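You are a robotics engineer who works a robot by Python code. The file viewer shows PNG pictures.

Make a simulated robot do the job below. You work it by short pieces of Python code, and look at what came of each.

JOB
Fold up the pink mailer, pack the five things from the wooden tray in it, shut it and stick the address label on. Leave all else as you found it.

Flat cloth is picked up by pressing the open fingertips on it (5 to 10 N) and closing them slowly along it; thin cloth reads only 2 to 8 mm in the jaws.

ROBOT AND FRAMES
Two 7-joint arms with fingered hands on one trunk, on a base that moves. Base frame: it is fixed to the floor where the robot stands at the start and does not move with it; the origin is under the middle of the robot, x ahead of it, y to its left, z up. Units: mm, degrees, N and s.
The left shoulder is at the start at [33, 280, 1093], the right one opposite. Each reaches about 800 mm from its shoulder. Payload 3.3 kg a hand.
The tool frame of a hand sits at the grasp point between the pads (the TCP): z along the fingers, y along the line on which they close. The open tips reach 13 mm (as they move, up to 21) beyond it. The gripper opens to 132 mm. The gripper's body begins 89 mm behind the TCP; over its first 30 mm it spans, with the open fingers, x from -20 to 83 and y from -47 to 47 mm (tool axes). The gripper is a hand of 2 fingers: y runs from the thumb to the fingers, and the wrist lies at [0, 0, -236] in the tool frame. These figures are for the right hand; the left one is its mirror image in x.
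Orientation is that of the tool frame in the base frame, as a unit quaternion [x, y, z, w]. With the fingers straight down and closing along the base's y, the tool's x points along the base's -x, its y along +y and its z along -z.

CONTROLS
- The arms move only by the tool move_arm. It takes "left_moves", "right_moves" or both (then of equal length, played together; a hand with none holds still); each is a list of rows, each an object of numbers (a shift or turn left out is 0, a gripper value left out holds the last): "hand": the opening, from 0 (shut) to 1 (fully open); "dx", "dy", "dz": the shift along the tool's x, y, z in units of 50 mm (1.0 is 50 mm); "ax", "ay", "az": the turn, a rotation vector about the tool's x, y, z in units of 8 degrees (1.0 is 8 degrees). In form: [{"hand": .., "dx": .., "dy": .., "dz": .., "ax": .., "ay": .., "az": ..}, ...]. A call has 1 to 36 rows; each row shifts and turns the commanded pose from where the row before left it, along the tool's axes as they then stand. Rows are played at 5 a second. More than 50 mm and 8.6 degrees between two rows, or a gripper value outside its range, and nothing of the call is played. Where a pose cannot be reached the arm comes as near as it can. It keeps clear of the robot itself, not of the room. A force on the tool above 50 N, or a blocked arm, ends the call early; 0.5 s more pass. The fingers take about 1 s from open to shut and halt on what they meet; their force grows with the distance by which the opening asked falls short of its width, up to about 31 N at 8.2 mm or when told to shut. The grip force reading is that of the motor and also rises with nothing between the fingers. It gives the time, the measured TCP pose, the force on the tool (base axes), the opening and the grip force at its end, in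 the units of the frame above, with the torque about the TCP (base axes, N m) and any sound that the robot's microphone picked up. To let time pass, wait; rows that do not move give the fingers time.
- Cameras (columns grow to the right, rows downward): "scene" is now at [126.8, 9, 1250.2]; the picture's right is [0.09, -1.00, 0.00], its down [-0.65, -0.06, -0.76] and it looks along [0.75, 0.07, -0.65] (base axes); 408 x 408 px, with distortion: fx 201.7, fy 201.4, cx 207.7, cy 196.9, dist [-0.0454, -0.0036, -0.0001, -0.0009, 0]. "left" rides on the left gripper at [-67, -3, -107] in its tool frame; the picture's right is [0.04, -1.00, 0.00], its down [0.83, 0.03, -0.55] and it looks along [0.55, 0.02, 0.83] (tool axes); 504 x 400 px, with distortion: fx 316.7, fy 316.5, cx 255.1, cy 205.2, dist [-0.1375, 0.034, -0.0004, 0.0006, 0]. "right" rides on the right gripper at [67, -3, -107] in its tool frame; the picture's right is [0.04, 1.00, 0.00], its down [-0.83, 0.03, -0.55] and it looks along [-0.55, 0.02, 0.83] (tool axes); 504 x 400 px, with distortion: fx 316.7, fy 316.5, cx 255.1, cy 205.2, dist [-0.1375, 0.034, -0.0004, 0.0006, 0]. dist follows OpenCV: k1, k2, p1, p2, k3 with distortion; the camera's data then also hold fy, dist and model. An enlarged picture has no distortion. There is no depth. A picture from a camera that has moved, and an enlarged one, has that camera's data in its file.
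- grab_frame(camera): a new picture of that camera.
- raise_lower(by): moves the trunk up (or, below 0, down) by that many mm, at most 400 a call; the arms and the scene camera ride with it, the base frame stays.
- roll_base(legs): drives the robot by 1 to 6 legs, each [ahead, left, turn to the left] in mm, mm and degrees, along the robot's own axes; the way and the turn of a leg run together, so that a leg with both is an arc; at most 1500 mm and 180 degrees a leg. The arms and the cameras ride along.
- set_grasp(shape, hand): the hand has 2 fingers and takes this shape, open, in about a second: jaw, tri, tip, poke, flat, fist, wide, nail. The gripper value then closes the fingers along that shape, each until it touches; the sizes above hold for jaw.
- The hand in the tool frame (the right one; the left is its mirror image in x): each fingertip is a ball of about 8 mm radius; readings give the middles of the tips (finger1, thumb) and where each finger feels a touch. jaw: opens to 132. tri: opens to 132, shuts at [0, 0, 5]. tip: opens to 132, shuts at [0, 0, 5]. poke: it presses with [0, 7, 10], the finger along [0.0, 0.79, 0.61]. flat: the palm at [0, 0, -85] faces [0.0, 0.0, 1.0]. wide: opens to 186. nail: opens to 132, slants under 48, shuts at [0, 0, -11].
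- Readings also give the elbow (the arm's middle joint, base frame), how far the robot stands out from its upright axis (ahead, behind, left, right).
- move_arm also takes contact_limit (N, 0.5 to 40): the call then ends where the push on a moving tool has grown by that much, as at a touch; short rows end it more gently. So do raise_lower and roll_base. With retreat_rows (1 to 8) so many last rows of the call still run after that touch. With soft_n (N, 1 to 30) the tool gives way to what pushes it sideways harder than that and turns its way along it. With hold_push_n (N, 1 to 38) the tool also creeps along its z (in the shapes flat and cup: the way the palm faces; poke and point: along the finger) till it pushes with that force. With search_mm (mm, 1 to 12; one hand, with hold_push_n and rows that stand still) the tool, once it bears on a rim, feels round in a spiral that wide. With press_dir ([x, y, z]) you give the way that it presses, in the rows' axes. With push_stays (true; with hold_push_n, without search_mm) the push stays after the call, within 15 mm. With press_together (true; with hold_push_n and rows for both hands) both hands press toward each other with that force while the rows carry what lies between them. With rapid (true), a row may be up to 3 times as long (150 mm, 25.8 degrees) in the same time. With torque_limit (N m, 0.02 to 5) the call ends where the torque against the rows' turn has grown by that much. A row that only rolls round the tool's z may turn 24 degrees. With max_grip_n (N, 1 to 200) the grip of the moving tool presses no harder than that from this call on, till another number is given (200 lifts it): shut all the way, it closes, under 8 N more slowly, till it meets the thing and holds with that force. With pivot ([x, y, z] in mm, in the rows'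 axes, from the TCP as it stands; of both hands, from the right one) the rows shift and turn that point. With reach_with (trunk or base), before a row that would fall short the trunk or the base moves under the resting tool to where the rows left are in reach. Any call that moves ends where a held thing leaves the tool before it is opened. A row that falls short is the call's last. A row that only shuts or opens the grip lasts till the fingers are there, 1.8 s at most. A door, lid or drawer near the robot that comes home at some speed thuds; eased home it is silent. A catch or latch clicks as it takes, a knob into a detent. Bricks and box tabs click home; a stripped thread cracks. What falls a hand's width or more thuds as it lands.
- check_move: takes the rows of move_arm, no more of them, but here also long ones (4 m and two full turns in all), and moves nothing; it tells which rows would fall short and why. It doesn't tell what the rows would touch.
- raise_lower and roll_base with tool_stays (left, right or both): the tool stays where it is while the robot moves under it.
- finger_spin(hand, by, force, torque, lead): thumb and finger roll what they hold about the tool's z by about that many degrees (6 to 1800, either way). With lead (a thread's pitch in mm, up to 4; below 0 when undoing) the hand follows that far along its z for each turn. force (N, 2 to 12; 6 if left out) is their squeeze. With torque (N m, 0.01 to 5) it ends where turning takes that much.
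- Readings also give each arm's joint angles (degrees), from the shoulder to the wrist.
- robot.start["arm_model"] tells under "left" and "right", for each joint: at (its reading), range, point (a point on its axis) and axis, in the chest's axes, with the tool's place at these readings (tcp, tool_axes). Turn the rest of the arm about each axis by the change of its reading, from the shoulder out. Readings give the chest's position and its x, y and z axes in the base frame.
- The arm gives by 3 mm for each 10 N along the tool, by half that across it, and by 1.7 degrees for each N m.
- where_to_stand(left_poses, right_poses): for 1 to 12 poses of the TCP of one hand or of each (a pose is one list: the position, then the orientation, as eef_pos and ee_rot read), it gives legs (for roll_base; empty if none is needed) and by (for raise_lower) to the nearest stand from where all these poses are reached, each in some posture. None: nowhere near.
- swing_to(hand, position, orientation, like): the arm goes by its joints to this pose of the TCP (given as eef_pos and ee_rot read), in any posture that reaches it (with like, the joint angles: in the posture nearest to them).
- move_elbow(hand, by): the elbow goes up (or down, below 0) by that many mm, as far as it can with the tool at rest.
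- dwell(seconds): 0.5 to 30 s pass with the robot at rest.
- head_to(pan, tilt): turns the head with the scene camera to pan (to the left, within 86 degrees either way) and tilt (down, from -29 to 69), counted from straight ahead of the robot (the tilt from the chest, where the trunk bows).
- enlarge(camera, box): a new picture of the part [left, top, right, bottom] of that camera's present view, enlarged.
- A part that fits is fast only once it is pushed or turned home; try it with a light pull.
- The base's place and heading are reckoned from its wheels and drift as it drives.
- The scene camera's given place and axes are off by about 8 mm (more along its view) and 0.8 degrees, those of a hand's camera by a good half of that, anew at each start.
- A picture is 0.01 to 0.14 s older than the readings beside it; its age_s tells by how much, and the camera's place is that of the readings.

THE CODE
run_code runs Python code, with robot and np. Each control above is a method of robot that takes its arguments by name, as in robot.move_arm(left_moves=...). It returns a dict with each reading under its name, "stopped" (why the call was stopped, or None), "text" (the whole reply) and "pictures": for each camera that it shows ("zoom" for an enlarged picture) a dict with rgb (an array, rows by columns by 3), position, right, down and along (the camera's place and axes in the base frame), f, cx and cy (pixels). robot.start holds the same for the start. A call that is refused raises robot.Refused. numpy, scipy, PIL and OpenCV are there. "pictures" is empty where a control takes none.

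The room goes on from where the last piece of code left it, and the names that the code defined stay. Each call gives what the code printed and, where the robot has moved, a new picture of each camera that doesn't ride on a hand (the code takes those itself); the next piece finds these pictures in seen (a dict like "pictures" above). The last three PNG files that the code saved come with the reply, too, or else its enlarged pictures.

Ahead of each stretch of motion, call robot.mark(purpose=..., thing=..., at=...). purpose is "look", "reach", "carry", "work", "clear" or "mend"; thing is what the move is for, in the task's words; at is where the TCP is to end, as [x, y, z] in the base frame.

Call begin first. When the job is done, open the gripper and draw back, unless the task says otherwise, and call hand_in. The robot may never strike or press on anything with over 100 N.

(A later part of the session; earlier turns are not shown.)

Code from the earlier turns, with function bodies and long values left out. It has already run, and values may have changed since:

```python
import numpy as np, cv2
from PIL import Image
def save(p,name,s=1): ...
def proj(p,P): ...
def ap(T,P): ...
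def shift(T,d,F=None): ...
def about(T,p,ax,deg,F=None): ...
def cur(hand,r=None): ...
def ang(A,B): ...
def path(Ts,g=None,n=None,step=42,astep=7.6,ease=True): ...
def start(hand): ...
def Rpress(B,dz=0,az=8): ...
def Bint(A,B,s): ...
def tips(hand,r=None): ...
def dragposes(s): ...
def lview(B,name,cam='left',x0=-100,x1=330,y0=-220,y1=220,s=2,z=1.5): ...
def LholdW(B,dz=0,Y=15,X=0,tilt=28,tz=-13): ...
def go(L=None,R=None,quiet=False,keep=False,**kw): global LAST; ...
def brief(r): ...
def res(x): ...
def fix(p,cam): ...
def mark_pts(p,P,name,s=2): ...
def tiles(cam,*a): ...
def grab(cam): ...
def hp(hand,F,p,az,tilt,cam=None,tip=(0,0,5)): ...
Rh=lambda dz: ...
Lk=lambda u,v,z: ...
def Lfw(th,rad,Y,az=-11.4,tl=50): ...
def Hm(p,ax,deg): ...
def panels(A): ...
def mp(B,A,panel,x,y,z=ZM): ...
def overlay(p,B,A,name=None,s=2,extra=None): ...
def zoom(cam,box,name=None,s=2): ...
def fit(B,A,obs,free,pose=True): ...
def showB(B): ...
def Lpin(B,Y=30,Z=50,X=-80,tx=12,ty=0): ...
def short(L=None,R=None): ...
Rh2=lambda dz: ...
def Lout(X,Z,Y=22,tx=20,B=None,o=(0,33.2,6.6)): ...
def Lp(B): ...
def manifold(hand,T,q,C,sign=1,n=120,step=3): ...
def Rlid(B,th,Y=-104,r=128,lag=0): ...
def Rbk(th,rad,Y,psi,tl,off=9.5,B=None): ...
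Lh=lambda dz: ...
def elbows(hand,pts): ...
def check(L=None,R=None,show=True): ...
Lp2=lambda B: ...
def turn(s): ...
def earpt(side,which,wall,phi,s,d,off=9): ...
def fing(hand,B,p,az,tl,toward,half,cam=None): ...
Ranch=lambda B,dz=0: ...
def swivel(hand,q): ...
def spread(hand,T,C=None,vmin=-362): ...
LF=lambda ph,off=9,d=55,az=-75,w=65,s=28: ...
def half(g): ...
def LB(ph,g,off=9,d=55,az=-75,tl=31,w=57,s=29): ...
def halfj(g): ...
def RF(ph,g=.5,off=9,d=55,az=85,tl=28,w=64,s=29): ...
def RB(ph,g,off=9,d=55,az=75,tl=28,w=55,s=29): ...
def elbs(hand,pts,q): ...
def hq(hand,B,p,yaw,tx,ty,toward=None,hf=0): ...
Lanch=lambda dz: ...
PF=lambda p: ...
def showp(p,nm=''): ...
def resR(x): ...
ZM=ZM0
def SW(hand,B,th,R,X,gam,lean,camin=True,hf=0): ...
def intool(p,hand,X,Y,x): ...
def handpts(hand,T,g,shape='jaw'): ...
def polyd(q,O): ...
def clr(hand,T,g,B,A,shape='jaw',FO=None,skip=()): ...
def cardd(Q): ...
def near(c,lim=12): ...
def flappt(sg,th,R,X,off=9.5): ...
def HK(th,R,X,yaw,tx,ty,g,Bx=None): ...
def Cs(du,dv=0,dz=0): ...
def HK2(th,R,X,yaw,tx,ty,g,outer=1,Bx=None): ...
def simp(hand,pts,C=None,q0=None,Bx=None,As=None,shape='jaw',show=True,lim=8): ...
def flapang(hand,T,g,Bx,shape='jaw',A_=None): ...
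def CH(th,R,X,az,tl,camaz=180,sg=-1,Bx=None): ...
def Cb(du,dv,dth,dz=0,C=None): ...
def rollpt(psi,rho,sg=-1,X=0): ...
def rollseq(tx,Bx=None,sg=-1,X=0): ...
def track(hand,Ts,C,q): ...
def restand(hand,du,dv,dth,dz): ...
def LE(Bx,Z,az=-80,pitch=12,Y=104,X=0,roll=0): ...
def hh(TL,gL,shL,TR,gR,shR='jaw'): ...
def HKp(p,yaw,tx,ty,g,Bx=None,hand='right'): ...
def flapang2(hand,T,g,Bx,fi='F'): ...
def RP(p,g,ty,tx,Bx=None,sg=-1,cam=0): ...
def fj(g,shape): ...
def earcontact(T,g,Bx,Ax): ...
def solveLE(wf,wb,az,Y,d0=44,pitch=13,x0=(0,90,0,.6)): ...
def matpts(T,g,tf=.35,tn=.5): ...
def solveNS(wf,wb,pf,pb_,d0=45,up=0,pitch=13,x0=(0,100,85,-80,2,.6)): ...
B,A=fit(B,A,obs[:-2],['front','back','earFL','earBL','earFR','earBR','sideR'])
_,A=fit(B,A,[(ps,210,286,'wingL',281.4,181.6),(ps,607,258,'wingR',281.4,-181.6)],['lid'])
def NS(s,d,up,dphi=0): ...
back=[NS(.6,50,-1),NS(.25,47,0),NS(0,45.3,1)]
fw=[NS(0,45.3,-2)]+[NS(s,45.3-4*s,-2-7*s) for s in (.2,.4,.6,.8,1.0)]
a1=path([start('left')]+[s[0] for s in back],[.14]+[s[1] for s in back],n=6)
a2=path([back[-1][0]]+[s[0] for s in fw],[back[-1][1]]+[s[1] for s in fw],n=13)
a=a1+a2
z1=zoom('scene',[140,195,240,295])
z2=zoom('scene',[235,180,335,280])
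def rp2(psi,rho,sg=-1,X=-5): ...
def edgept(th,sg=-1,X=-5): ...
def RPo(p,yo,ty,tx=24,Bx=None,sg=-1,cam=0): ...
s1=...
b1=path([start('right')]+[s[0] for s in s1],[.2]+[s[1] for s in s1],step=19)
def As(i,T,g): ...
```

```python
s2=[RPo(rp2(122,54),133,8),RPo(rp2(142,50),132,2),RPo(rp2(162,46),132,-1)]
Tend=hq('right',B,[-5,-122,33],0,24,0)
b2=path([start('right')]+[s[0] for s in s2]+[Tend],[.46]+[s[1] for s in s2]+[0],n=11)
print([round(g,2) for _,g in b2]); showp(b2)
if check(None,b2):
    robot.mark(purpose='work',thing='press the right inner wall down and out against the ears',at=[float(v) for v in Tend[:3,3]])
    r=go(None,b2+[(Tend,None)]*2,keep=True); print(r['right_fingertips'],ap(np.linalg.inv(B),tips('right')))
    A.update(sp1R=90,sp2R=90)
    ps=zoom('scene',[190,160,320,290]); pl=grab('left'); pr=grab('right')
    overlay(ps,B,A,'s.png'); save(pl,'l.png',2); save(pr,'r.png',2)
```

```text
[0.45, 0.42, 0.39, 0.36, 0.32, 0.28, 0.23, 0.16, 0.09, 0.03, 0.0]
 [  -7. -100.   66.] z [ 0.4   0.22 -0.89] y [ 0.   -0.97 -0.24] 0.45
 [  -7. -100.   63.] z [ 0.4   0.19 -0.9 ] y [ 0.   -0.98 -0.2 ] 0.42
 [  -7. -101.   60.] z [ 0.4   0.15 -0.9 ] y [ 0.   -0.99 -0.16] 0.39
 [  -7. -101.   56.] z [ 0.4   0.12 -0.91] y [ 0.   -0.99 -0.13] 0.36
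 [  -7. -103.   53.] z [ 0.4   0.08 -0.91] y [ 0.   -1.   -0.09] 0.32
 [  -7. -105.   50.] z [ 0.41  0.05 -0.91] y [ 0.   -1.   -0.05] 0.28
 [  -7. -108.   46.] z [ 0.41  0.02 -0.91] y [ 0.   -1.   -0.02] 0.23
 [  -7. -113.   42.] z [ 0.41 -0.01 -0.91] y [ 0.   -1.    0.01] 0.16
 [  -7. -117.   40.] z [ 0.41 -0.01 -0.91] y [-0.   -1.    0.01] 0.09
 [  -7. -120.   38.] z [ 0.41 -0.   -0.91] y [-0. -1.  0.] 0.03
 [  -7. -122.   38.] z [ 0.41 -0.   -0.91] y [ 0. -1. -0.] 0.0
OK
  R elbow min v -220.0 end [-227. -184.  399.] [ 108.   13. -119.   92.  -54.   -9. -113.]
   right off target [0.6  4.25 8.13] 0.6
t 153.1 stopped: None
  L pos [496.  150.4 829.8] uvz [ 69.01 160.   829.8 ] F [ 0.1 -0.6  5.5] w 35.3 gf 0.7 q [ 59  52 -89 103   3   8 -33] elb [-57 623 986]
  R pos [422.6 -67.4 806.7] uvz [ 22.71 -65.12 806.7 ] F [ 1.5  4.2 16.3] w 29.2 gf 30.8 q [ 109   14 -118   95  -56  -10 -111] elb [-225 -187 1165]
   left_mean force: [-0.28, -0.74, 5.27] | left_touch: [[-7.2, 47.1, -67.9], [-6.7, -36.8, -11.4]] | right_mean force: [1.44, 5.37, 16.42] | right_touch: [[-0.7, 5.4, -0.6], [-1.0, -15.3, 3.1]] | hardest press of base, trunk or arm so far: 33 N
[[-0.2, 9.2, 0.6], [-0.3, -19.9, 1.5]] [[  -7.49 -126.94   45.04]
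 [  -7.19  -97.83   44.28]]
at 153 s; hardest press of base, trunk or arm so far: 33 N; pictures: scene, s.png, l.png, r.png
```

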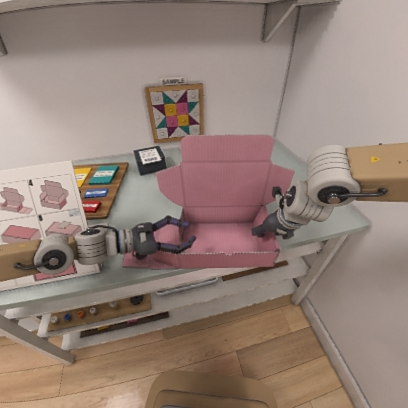

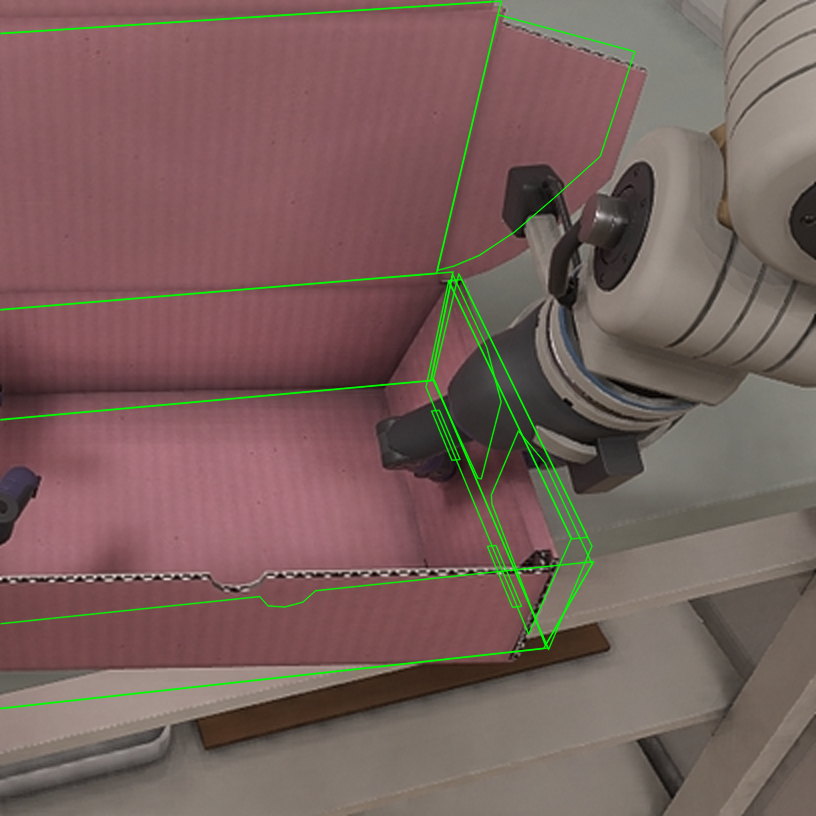

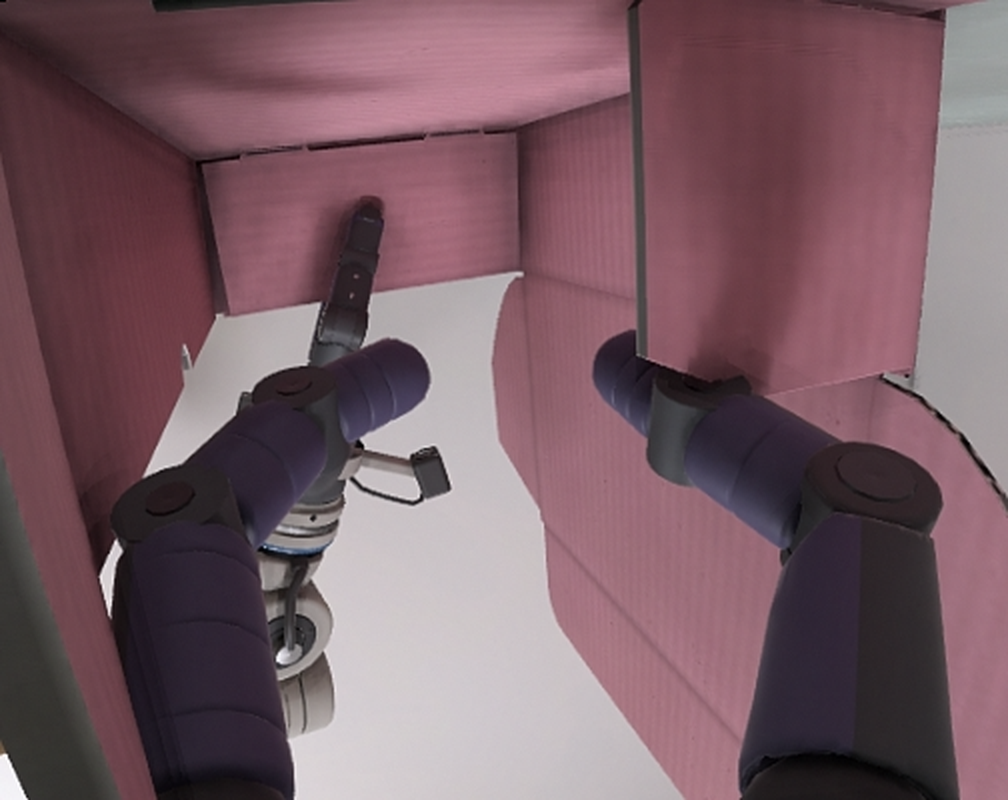

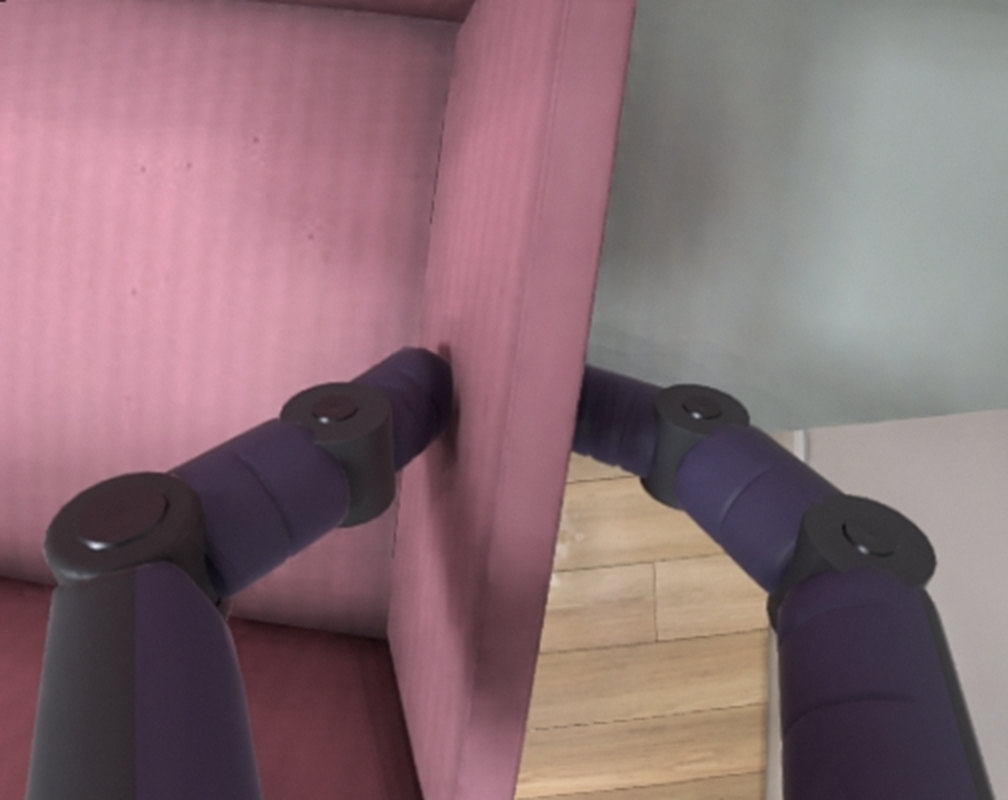

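```python
z1=zoom('left',[85,40,275,175],'z1.png'); z2=zoom('scene',[235,200,305,280],'z2.png'); z3=zoom('right',[150,0,330,200],'z3.png')
print(r['text'][-900:])
```

```text
eft_elbow: [427.1, 625.5, 986.3]
right_eef_pos: [422.6, -67.4, 806.7]
right_ee_rot: [0.969, -0.128, 0.211, 0.026]
right_contact_force: [1.5, 4.2, 16.3]
right_mean force: [1.44, 5.37, 16.42]
right_moment: [0.21, -0.12, 0.02]
right_width: 29.2
right_grasp_force: 30.8
right_shape: jaw
right_fingertips: [[-0.2, 9.2, 0.6], [-0.3, -19.9, 1.5]]
right_touch: [[-0.7, 5.4, -0.6], [-1.0, -15.3, 3.1]]
right_joint angles: [109.3, 14.1, -117.8, 95.2, -55.7, -9.8, -111.2]
right_elbow: [161.8, -158.4, 1165.3]
right joints allow a turn about the tool's z of: [290.0, -70.0]
trunk travel left (down, up): [-379.0, 382.0]
robot x, y, heading: [26.9, 273.3, -26.7]
stands out: [536.0, 300.0, 557.0, 392.0]
chest position: [42.6, 268.8, 1099.5]
chest axes: [[0.8914, -0.4488, -0.0626], [0.4496, 0.8932, -0.0017], [0.0566, -0.0266, 0.998]]
head pan, tilt: [5.1, 40.7]
hardest press of base, trunk or arm so far: 33 N
at 153 s; hardest press of base, trunk or arm so far: 33 N; pictures: z1.png, z2.png, z3.png
```

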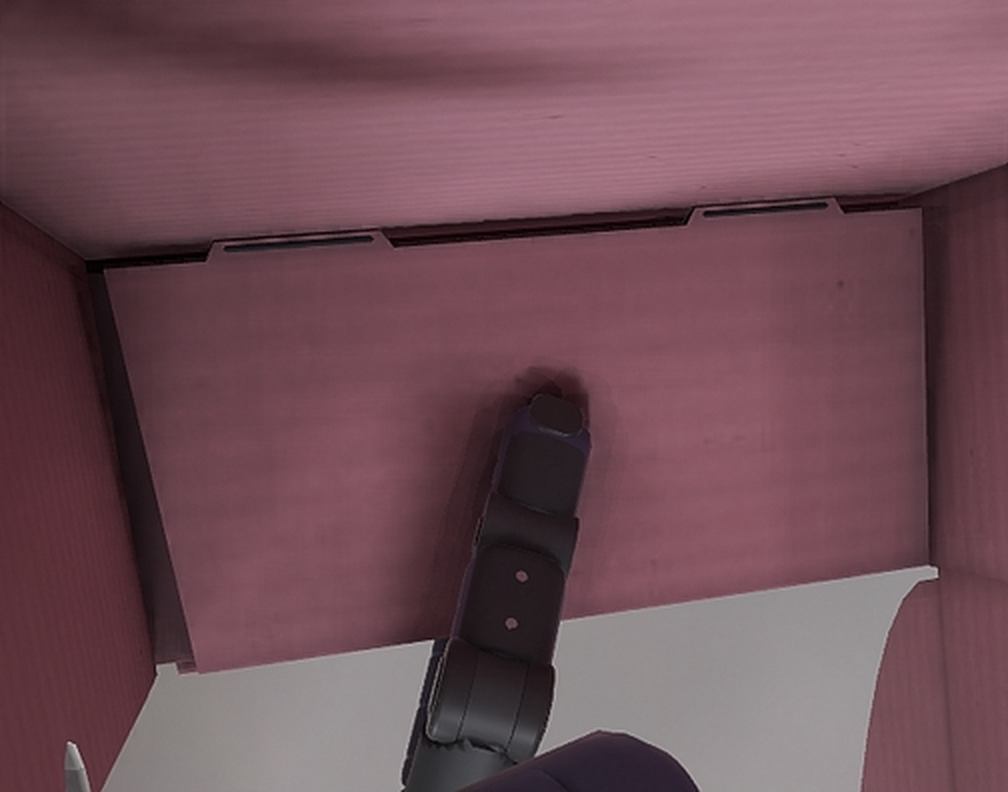

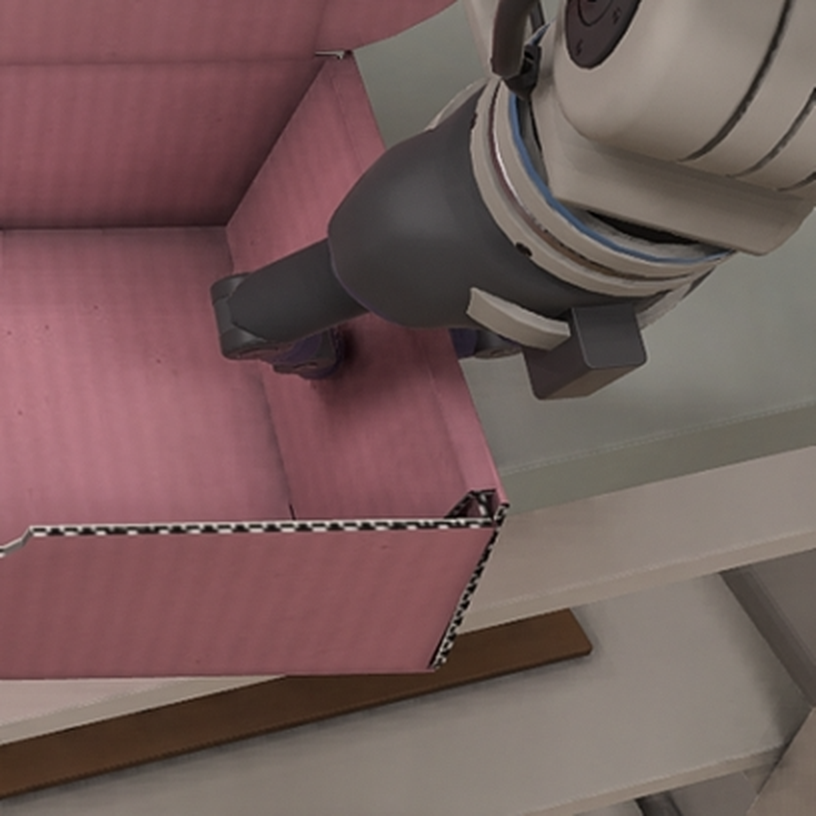

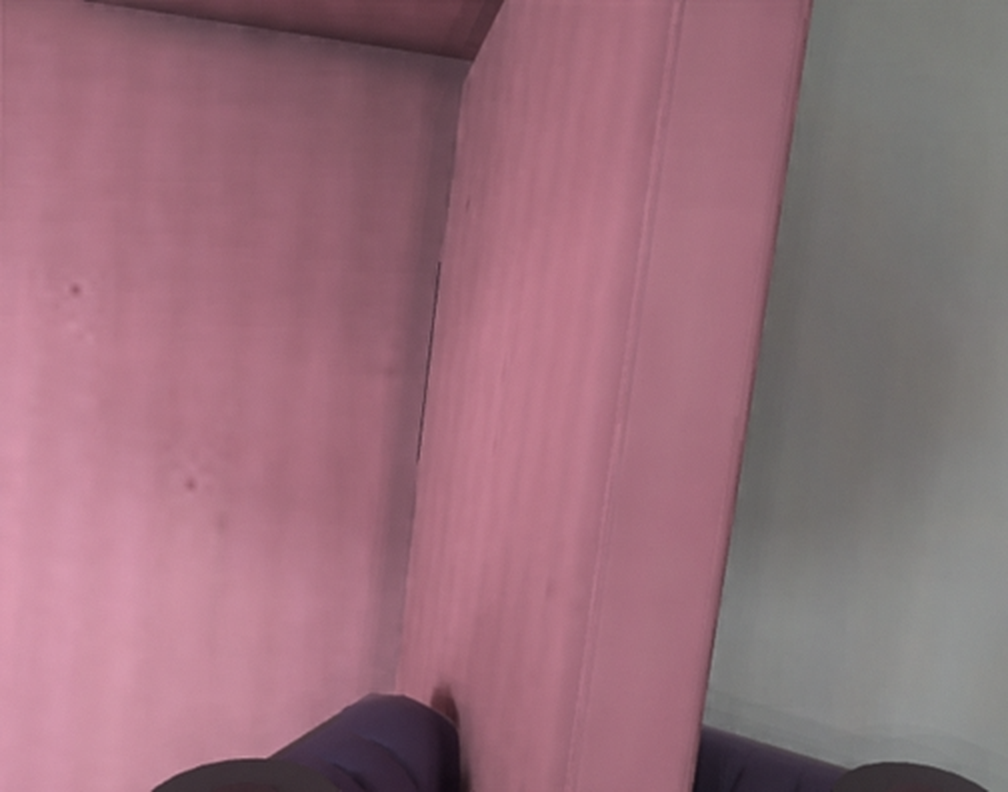

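```python
z4=zoom('scene',[115,200,215,290],'z4.png')
obs=[(z2,498,523,'front',-156.4,-123.3),(z2,434,669,'front',-80.2,-123.3),(z2,343,54,'back',155.4,-123.3),(z2,31,531,'front',-156.4,-11),(z2,505,505,'sideR',-81,-201.8),(z2,350,51,'sideR',81,-201.8),
(z1,104,269,'inR',-73.8,-283.2),(z1,921,209,'inR',73.8,-283.2),(z1,194,672,'inR',-76.5,-208.5),(z1,929,566,'inR',76.5,-208.5),(z1,157,665,'front',-156.4,-123.3),(z1,938,576,'back',155.4,-123.3),(pl,912,375,'back',155.4,123.3),(pl,943,18,'back',82,123.3),(pl,642,357,'earBL',138.7,197.8)]
B1,A1=fit(B,A,obs,['front','back','sideR','sp1R','sp2R','earBL'])
F,_=panels(A1); print('inner bottom',ap(F['inR'],[0,-286.2,ZM]),'top',ap(F['inR'],[0,-208.5,ZM]),'tips',ap(np.linalg.inv(B1),tips('right')))
overlay(z4,B1,A1,'z4.png'); overlay(z1,B1,A1,'z1.png'); overlay(z2,B1,A1,'z2.png');
```

```text
res mm [0.75 1.47 1.41 0.9  0.44 0.97 1.15 0.67 1.52 1.6  1.11 6.43 1.99 1.77 0.21]
box at u,v [55.18 58.16] angle -13.3
{'front': np.float64(86.2), 'back': np.float64(90.0), 'sideR': np.float64(89.3), 'sp1R': np.float64(81.8), 'sp2R': np.float64(81.1), 'earBL': np.float64(86.9)}
inner bottom [  0.   -95.72   4.54] top [   0.   -119.45   78.53] tips [[  -2.36 -136.59   45.04]
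 [  -4.76 -107.58   44.28]]
at 153 s; hardest press of base, trunk or arm so far: 33 N; pictures: z4.png, z1.png, z2.png
```

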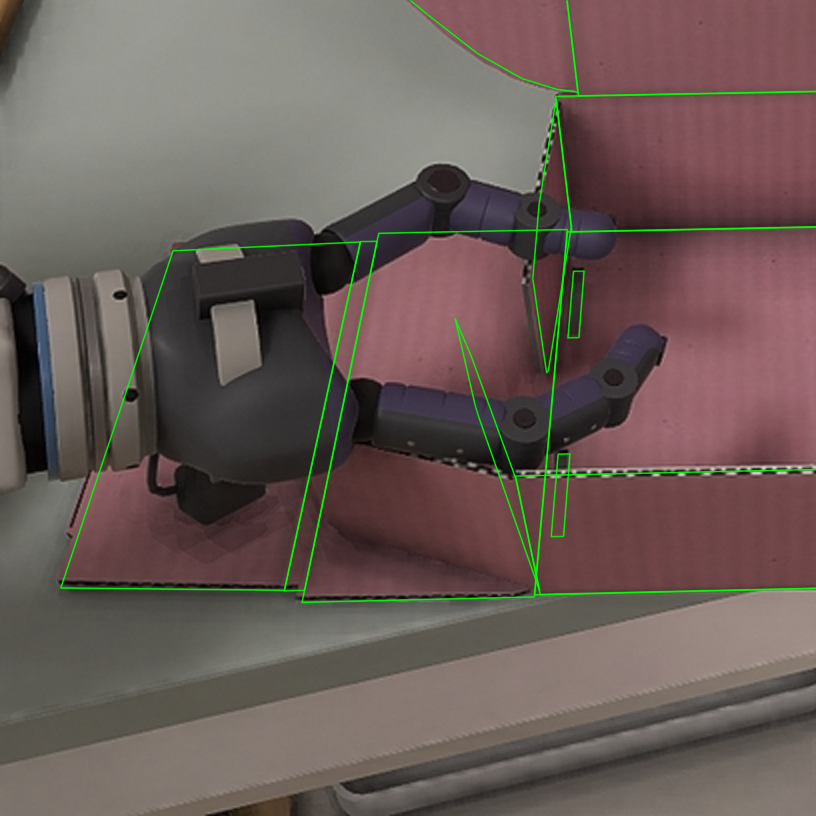

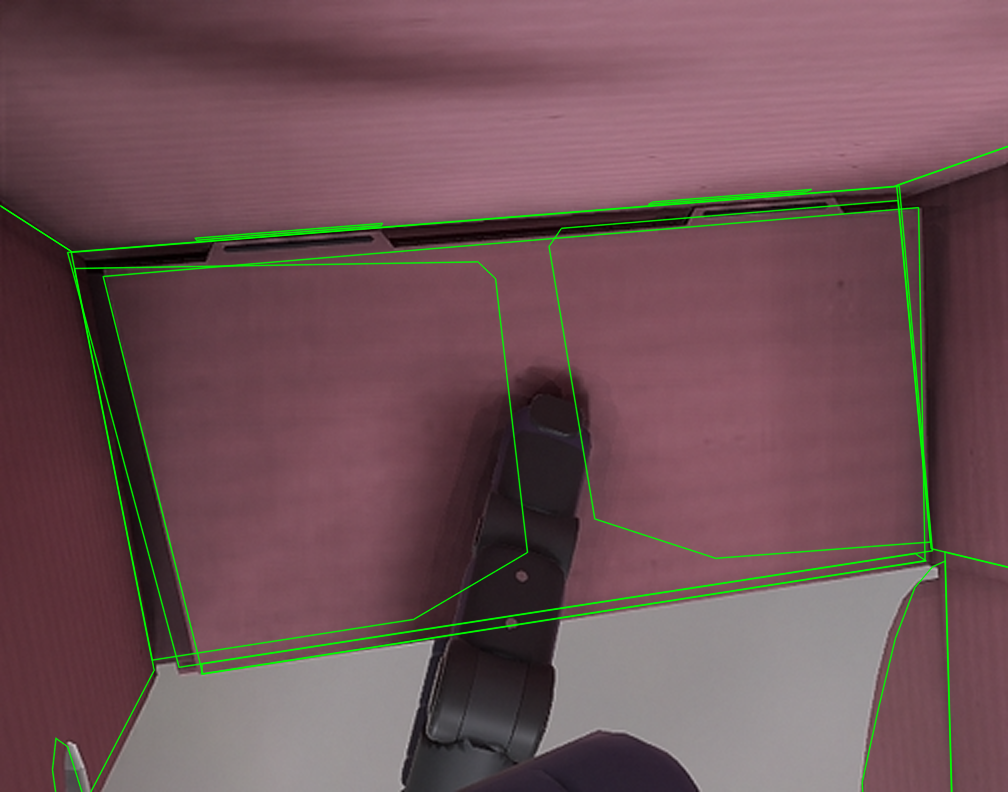

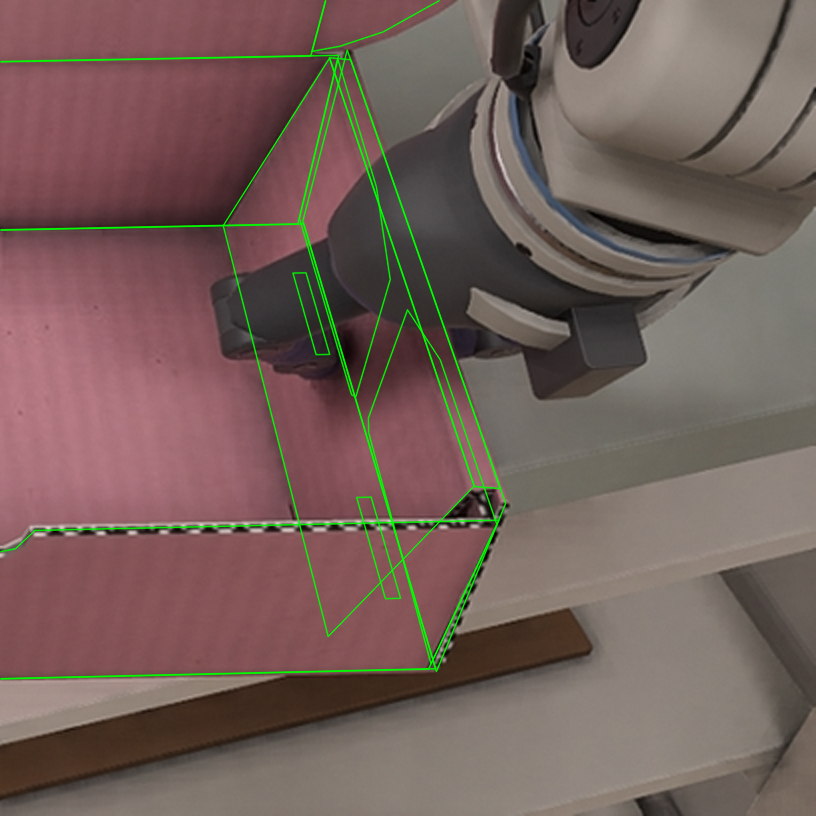

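```python
tr=tips('right'); tc=ap(cur('right'),r['right_touch'])
print('tips in z2',proj(z2,tr)*2,'touch',proj(z2,tc)*2,'in z1',proj(z1,tr)*2, 'left tips in z4',proj(z4,tips('left'))*2)
z5=zoom('scene',[250,212,290,252]); 
im=overlay(z5,B1,A1,None,extra=np.r_[tr,tc,cur('right')[None,:3,3]]); Image.fromarray(im).save('z5.png')
overlay(pr,B1,A1,'r.png',extra=tr);
print(ap(np.linalg.inv(B1),z2['position']))
```

```text
tips in z2 [[432.59 332.64]
 [332.12 343.15]] touch [[421.48 334.49]
 [346.74 345.54]] in z1 [[536.12 447.33]
 [543.46 449.26]] left tips in z4 [[638.69 351.94]
 [589.64 237.74]]
[-363.63   55.06  494.1 ]
at 153 s; hardest press of base, trunk or arm so far: 33 N; pictures: z5.png, r.png
```

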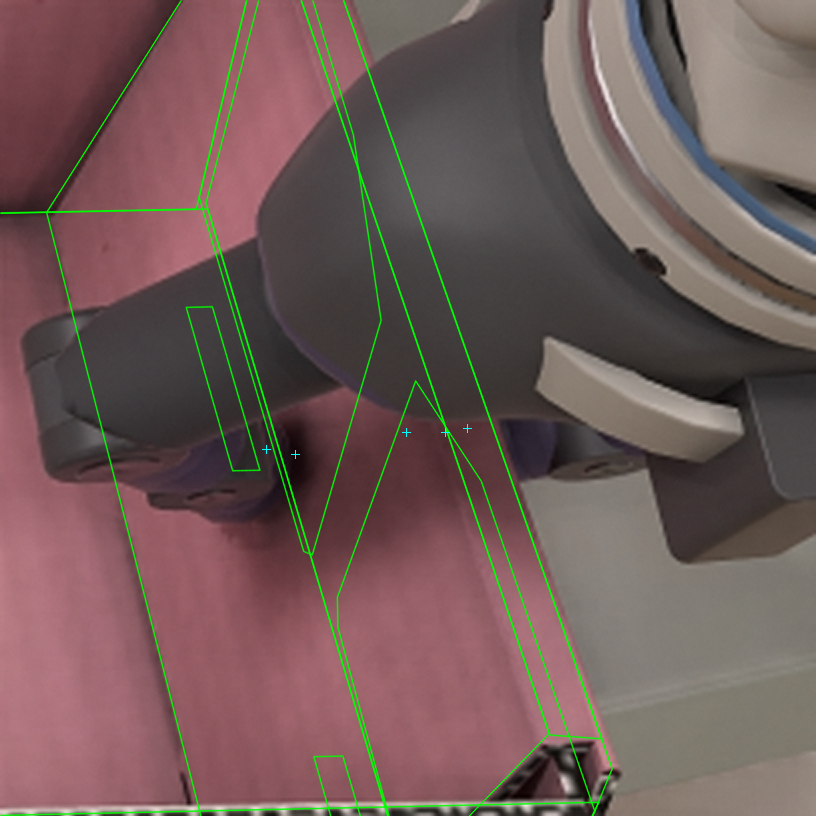

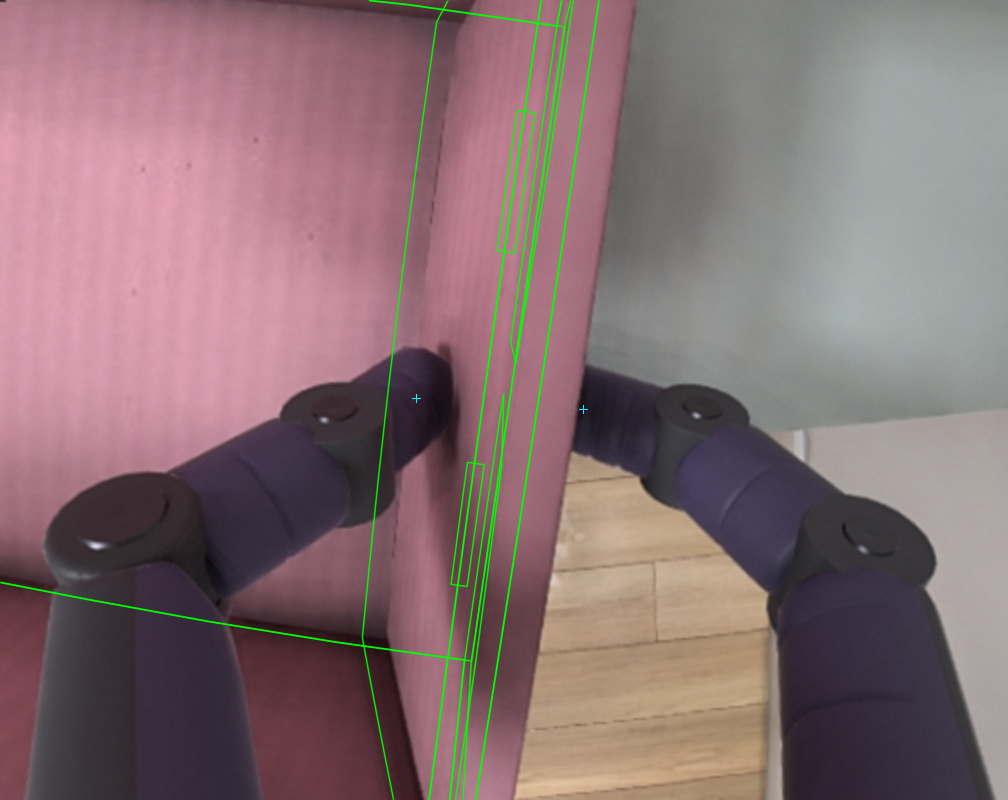

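```python
B,A=B1,A1; A['earFL']=25
T0=cur('right'); T1=shift(T0,[0,0,1.5]); T1=about(T1,T1[:3,3],B[:3,0],5)
b=path([start('right'),T1],[0,0],n=3); b=[(T,None) for T,_ in b]+[(T1,None)]*2
robot.mark(purpose='work',thing='press the right inner wall out until its tabs drop into the slots',at=[float(v) for v in T1[:3,3]])
r=go(None,b,keep=True); print(r['right_fingertips'])
z1=zoom('left',[85,40,275,175],'z1.png'); z2=zoom('scene',[235,200,305,280],'z2.png'); pr=grab('right'); save(pr,'r.png',2)
```

```text
right off target [-1.9  1.1  0.5] 0.2
t 154.4 stopped: None
  L pos [496.1 150.1 829.6] uvz [ 69.15 159.72 829.6 ] F [ 0.2 -0.3  4.8] w 35.3 gf 0.8 q [ 59  52 -89 103   3   8 -33] elb [-59 618 984]
  R pos [420.7 -66.3 808.7] uvz [ 20.69 -64.26 808.7 ] F [-1.1 -2.  -0.6] w 20.1 gf 30.8 q [ 109   19 -117   98  -52  -10 -112] elb [-236 -208 1161]
   left_mean force: [-0.71, 0.17, 4.83] | left_touch: [[-7.8, 43.5, -71.8], [-7.2, -36.9, -11.7]] | right_mean force: [-0.83, -1.28, -0.2] | right_touch: [[0.4, 1.2, 0.6], [-0.4, -8.2, 1.3]] | hardest press of base, trunk or arm so far: 33 N
[[0.0, 5.9, 0.3], [-0.5, -13.5, 0.7]]
at 154 s; hardest press of base, trunk or arm so far: 33 N; pictures: scene, z1.png, z2.png, r.png
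```

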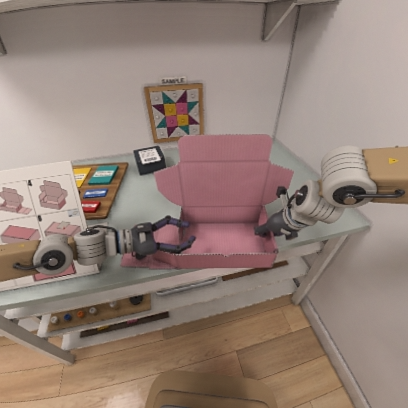

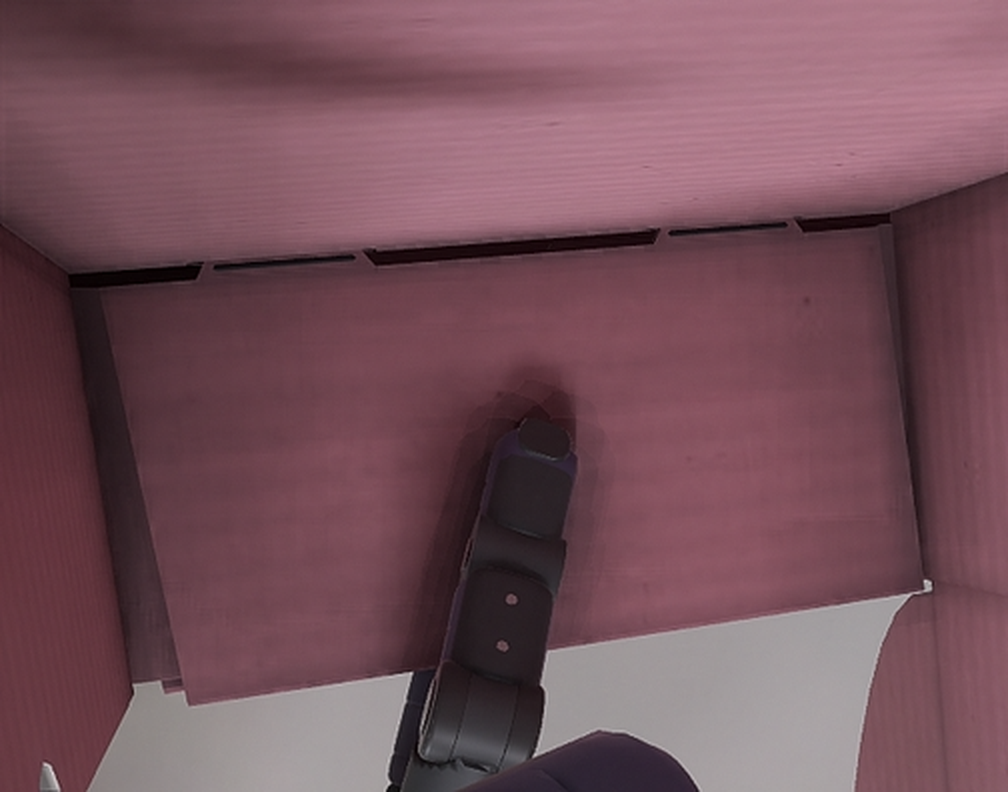

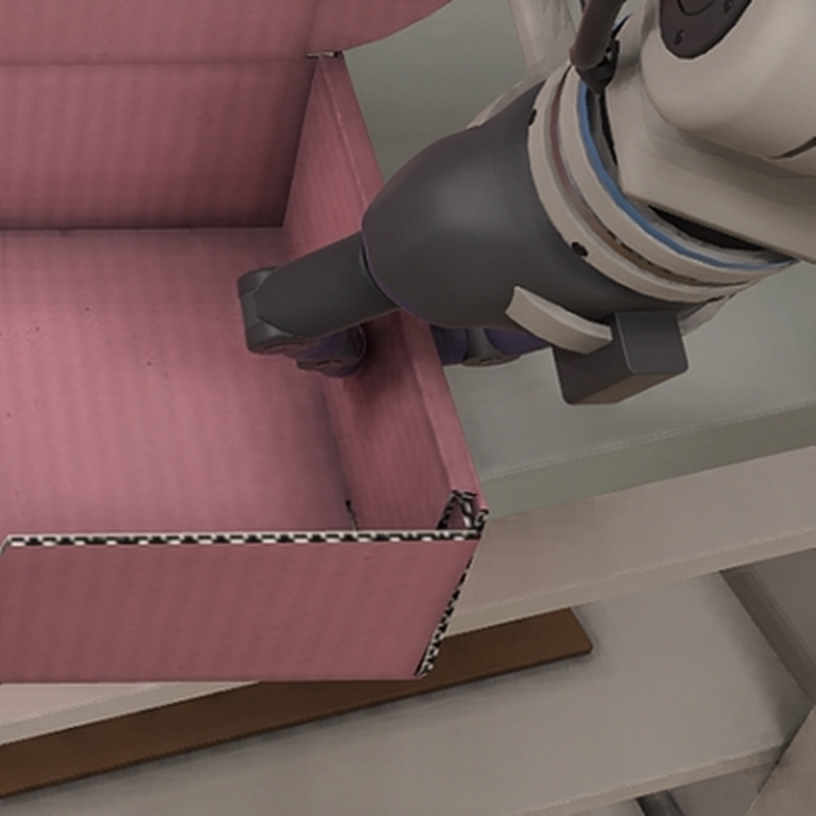

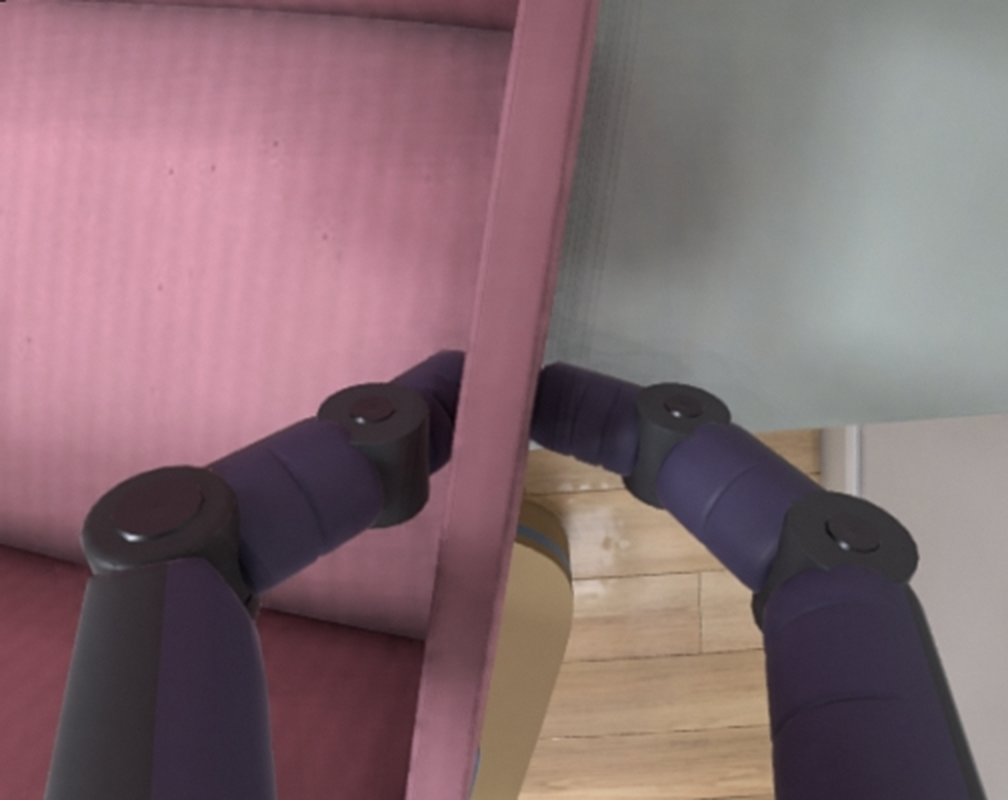

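```python
T0=cur('right'); T1=about(shift(T0,[0,0,-5]),T0[:3,3]-[0,0,5],B[:3,0],-13)
b=path([start('right'),T1],None,n=4)+[(T1,None)]*2
robot.mark(purpose='work',thing='press the right inner wall down until its tabs click',at=[float(v) for v in T1[:3,3]])
r=go(None,b,keep=True); print(r['right_fingertips'])
z1=zoom('left',[85,40,275,175],'z1.png'); z2=zoom('scene',[235,200,305,280],'z2.png'); pr=grab('right'); save(pr,'r.png',2)
```

```text
right off target [-1.1  0.6  3.4] 0.5
t 155.6 stopped: None
  L pos [496.1 150.5 829.6] uvz [ 69.1  160.11 829.6 ] F [-0.1  1.1  5.6] w 35.3 gf 0.0 q [ 59  52 -89 103   3   8 -33] elb [-59 618 984]
  R pos [419.6 -65.7 807.1] uvz [ 19.52 -63.8  807.1 ] F [-0.5 -2.4  7. ] w 18.9 gf 31.0 q [ 110    6 -119   93  -63  -10 -107] elb [-211 -149 1173]
   left_mean force: [-0.16, 0.36, 4.56] | left_touch: [[-7.9, 44.4, -71.9], [-7.0, -37.3, -11.9]] | right_mean force: [0.21, -2.3, 6.64] | right_touch: [[0.6, 2.2, 0.3], [-1.0, -7.0, 0.7]] | hardest press of base, trunk or arm so far: 33 N
[[0.5, 7.0, 0.4], [-0.4, -12.3, 0.6]]
at 156 s; hardest press of base, trunk or arm so far: 33 N; pictures: scene, z1.png, z2.png, r.png
```

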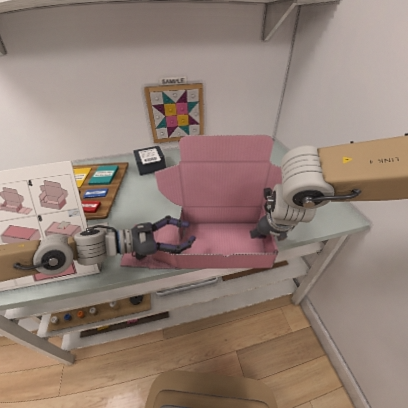

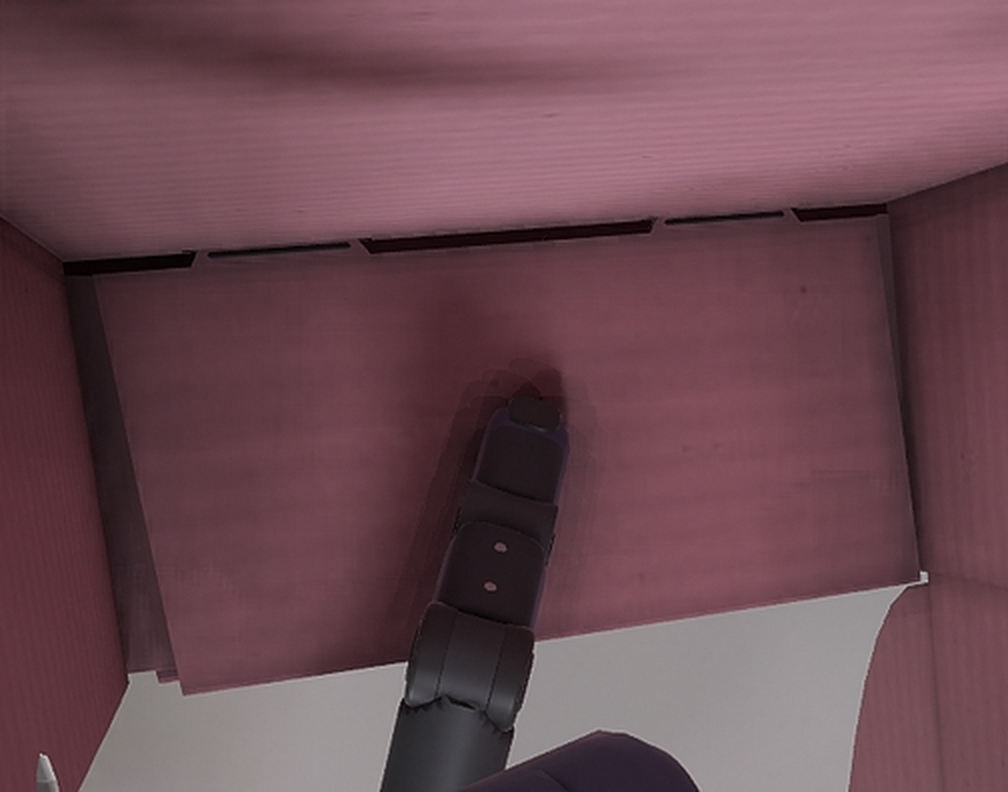

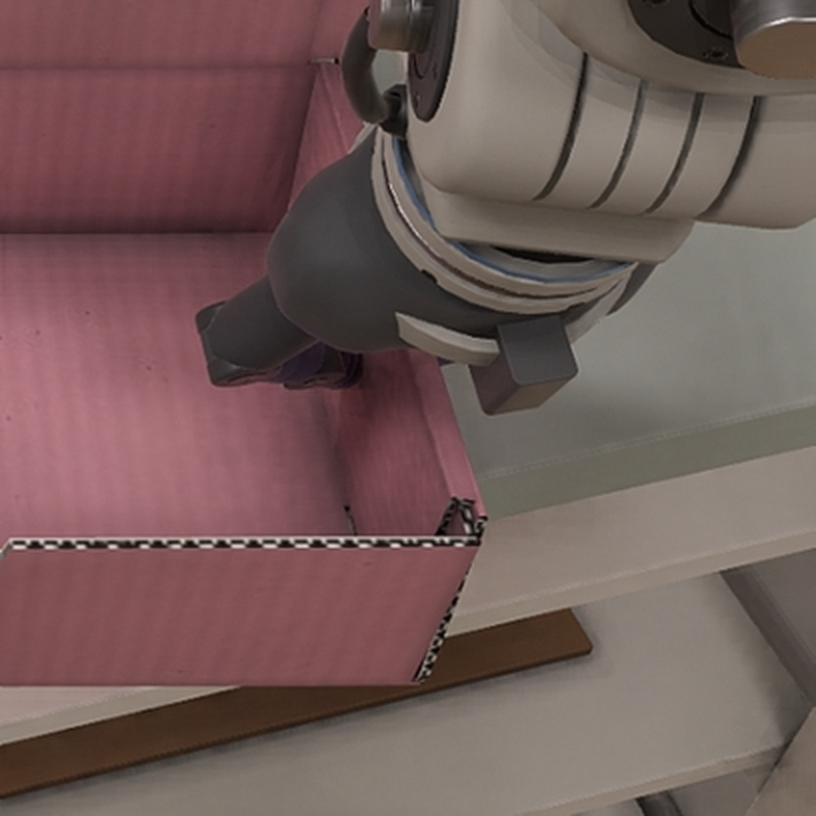

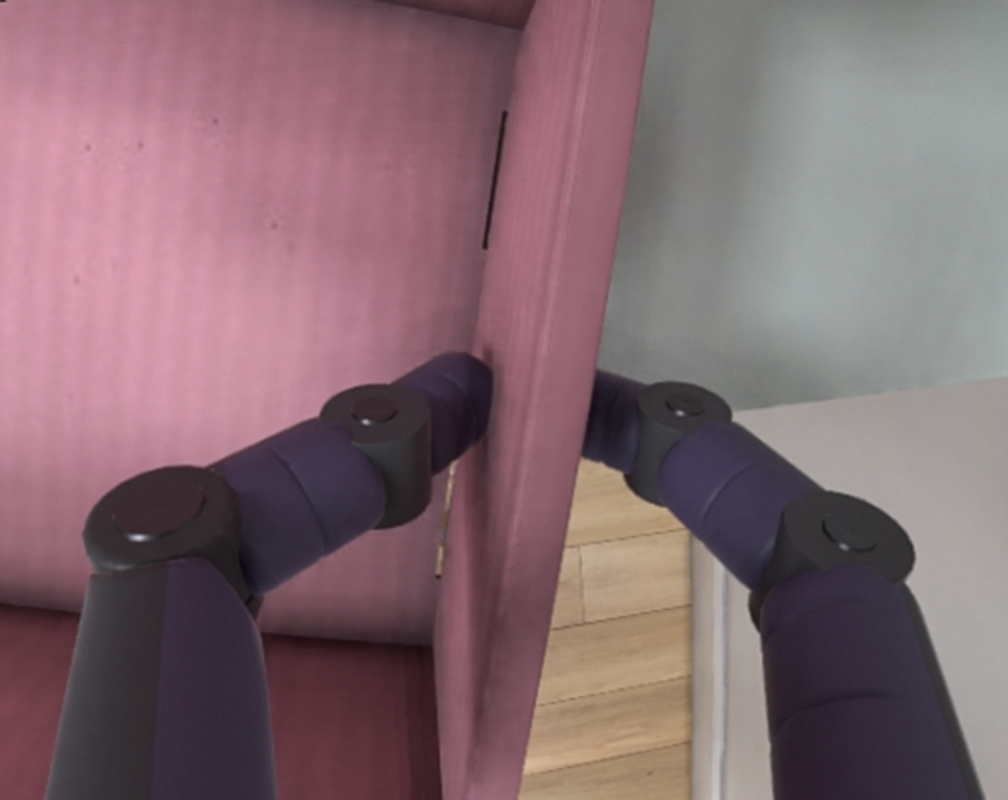

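```python
T1=start('right')
r=go(None,[(T1,None)]*6,hold_push_n=22,press_dir=[float(v) for v in T1[:3,:3].T@[0,0,-1.]]); print(r['right_fingertips'])
z1=zoom('left',[85,40,275,175],'z1.png'); z2=zoom('scene',[235,200,305,280],'z2.png'); pr=grab('right'); save(pr,'r.png',2)
```

```text
right off target [-0.2  3.2  1.9] 0.8
t 157.1 stopped: None
  L pos [495.8 150.8 829.4] uvz [ 68.77 160.38 829.4 ] F [ 0.3 -0.7  3.6] w 35.4 gf 1.0 q [ 59  52 -89 103   3   8 -33] elb [-57 621 987]
  R pos [420.5 -63.1 805.6] uvz [ 20.1  -61.11 805.6 ] F [-2.3 -0.6 23.8] w 20.8 gf 30.8 q [ 110    6 -119   92  -63  -10 -108] elb [-210 -153 1168]
   left_mean force: [-0.04, -0.25, 4.71] | left_touch: [[-6.5, 44.3, -72.5], [-7.0, -37.1, -13.1]] | right_mean force: [-1.25, -1.9, 17.97] | right_touch: [[0.5, 3.7, 0.4], [-0.9, -6.0, -0.3]] | hardest press of base, trunk or arm so far: 33 N
[[-0.2, 8.2, -0.8], [0.1, -11.0, -0.5]]
at 157 s; hardest press of base, trunk or arm so far: 33 N; pictures: scene, z1.png, z2.png, r.png
```

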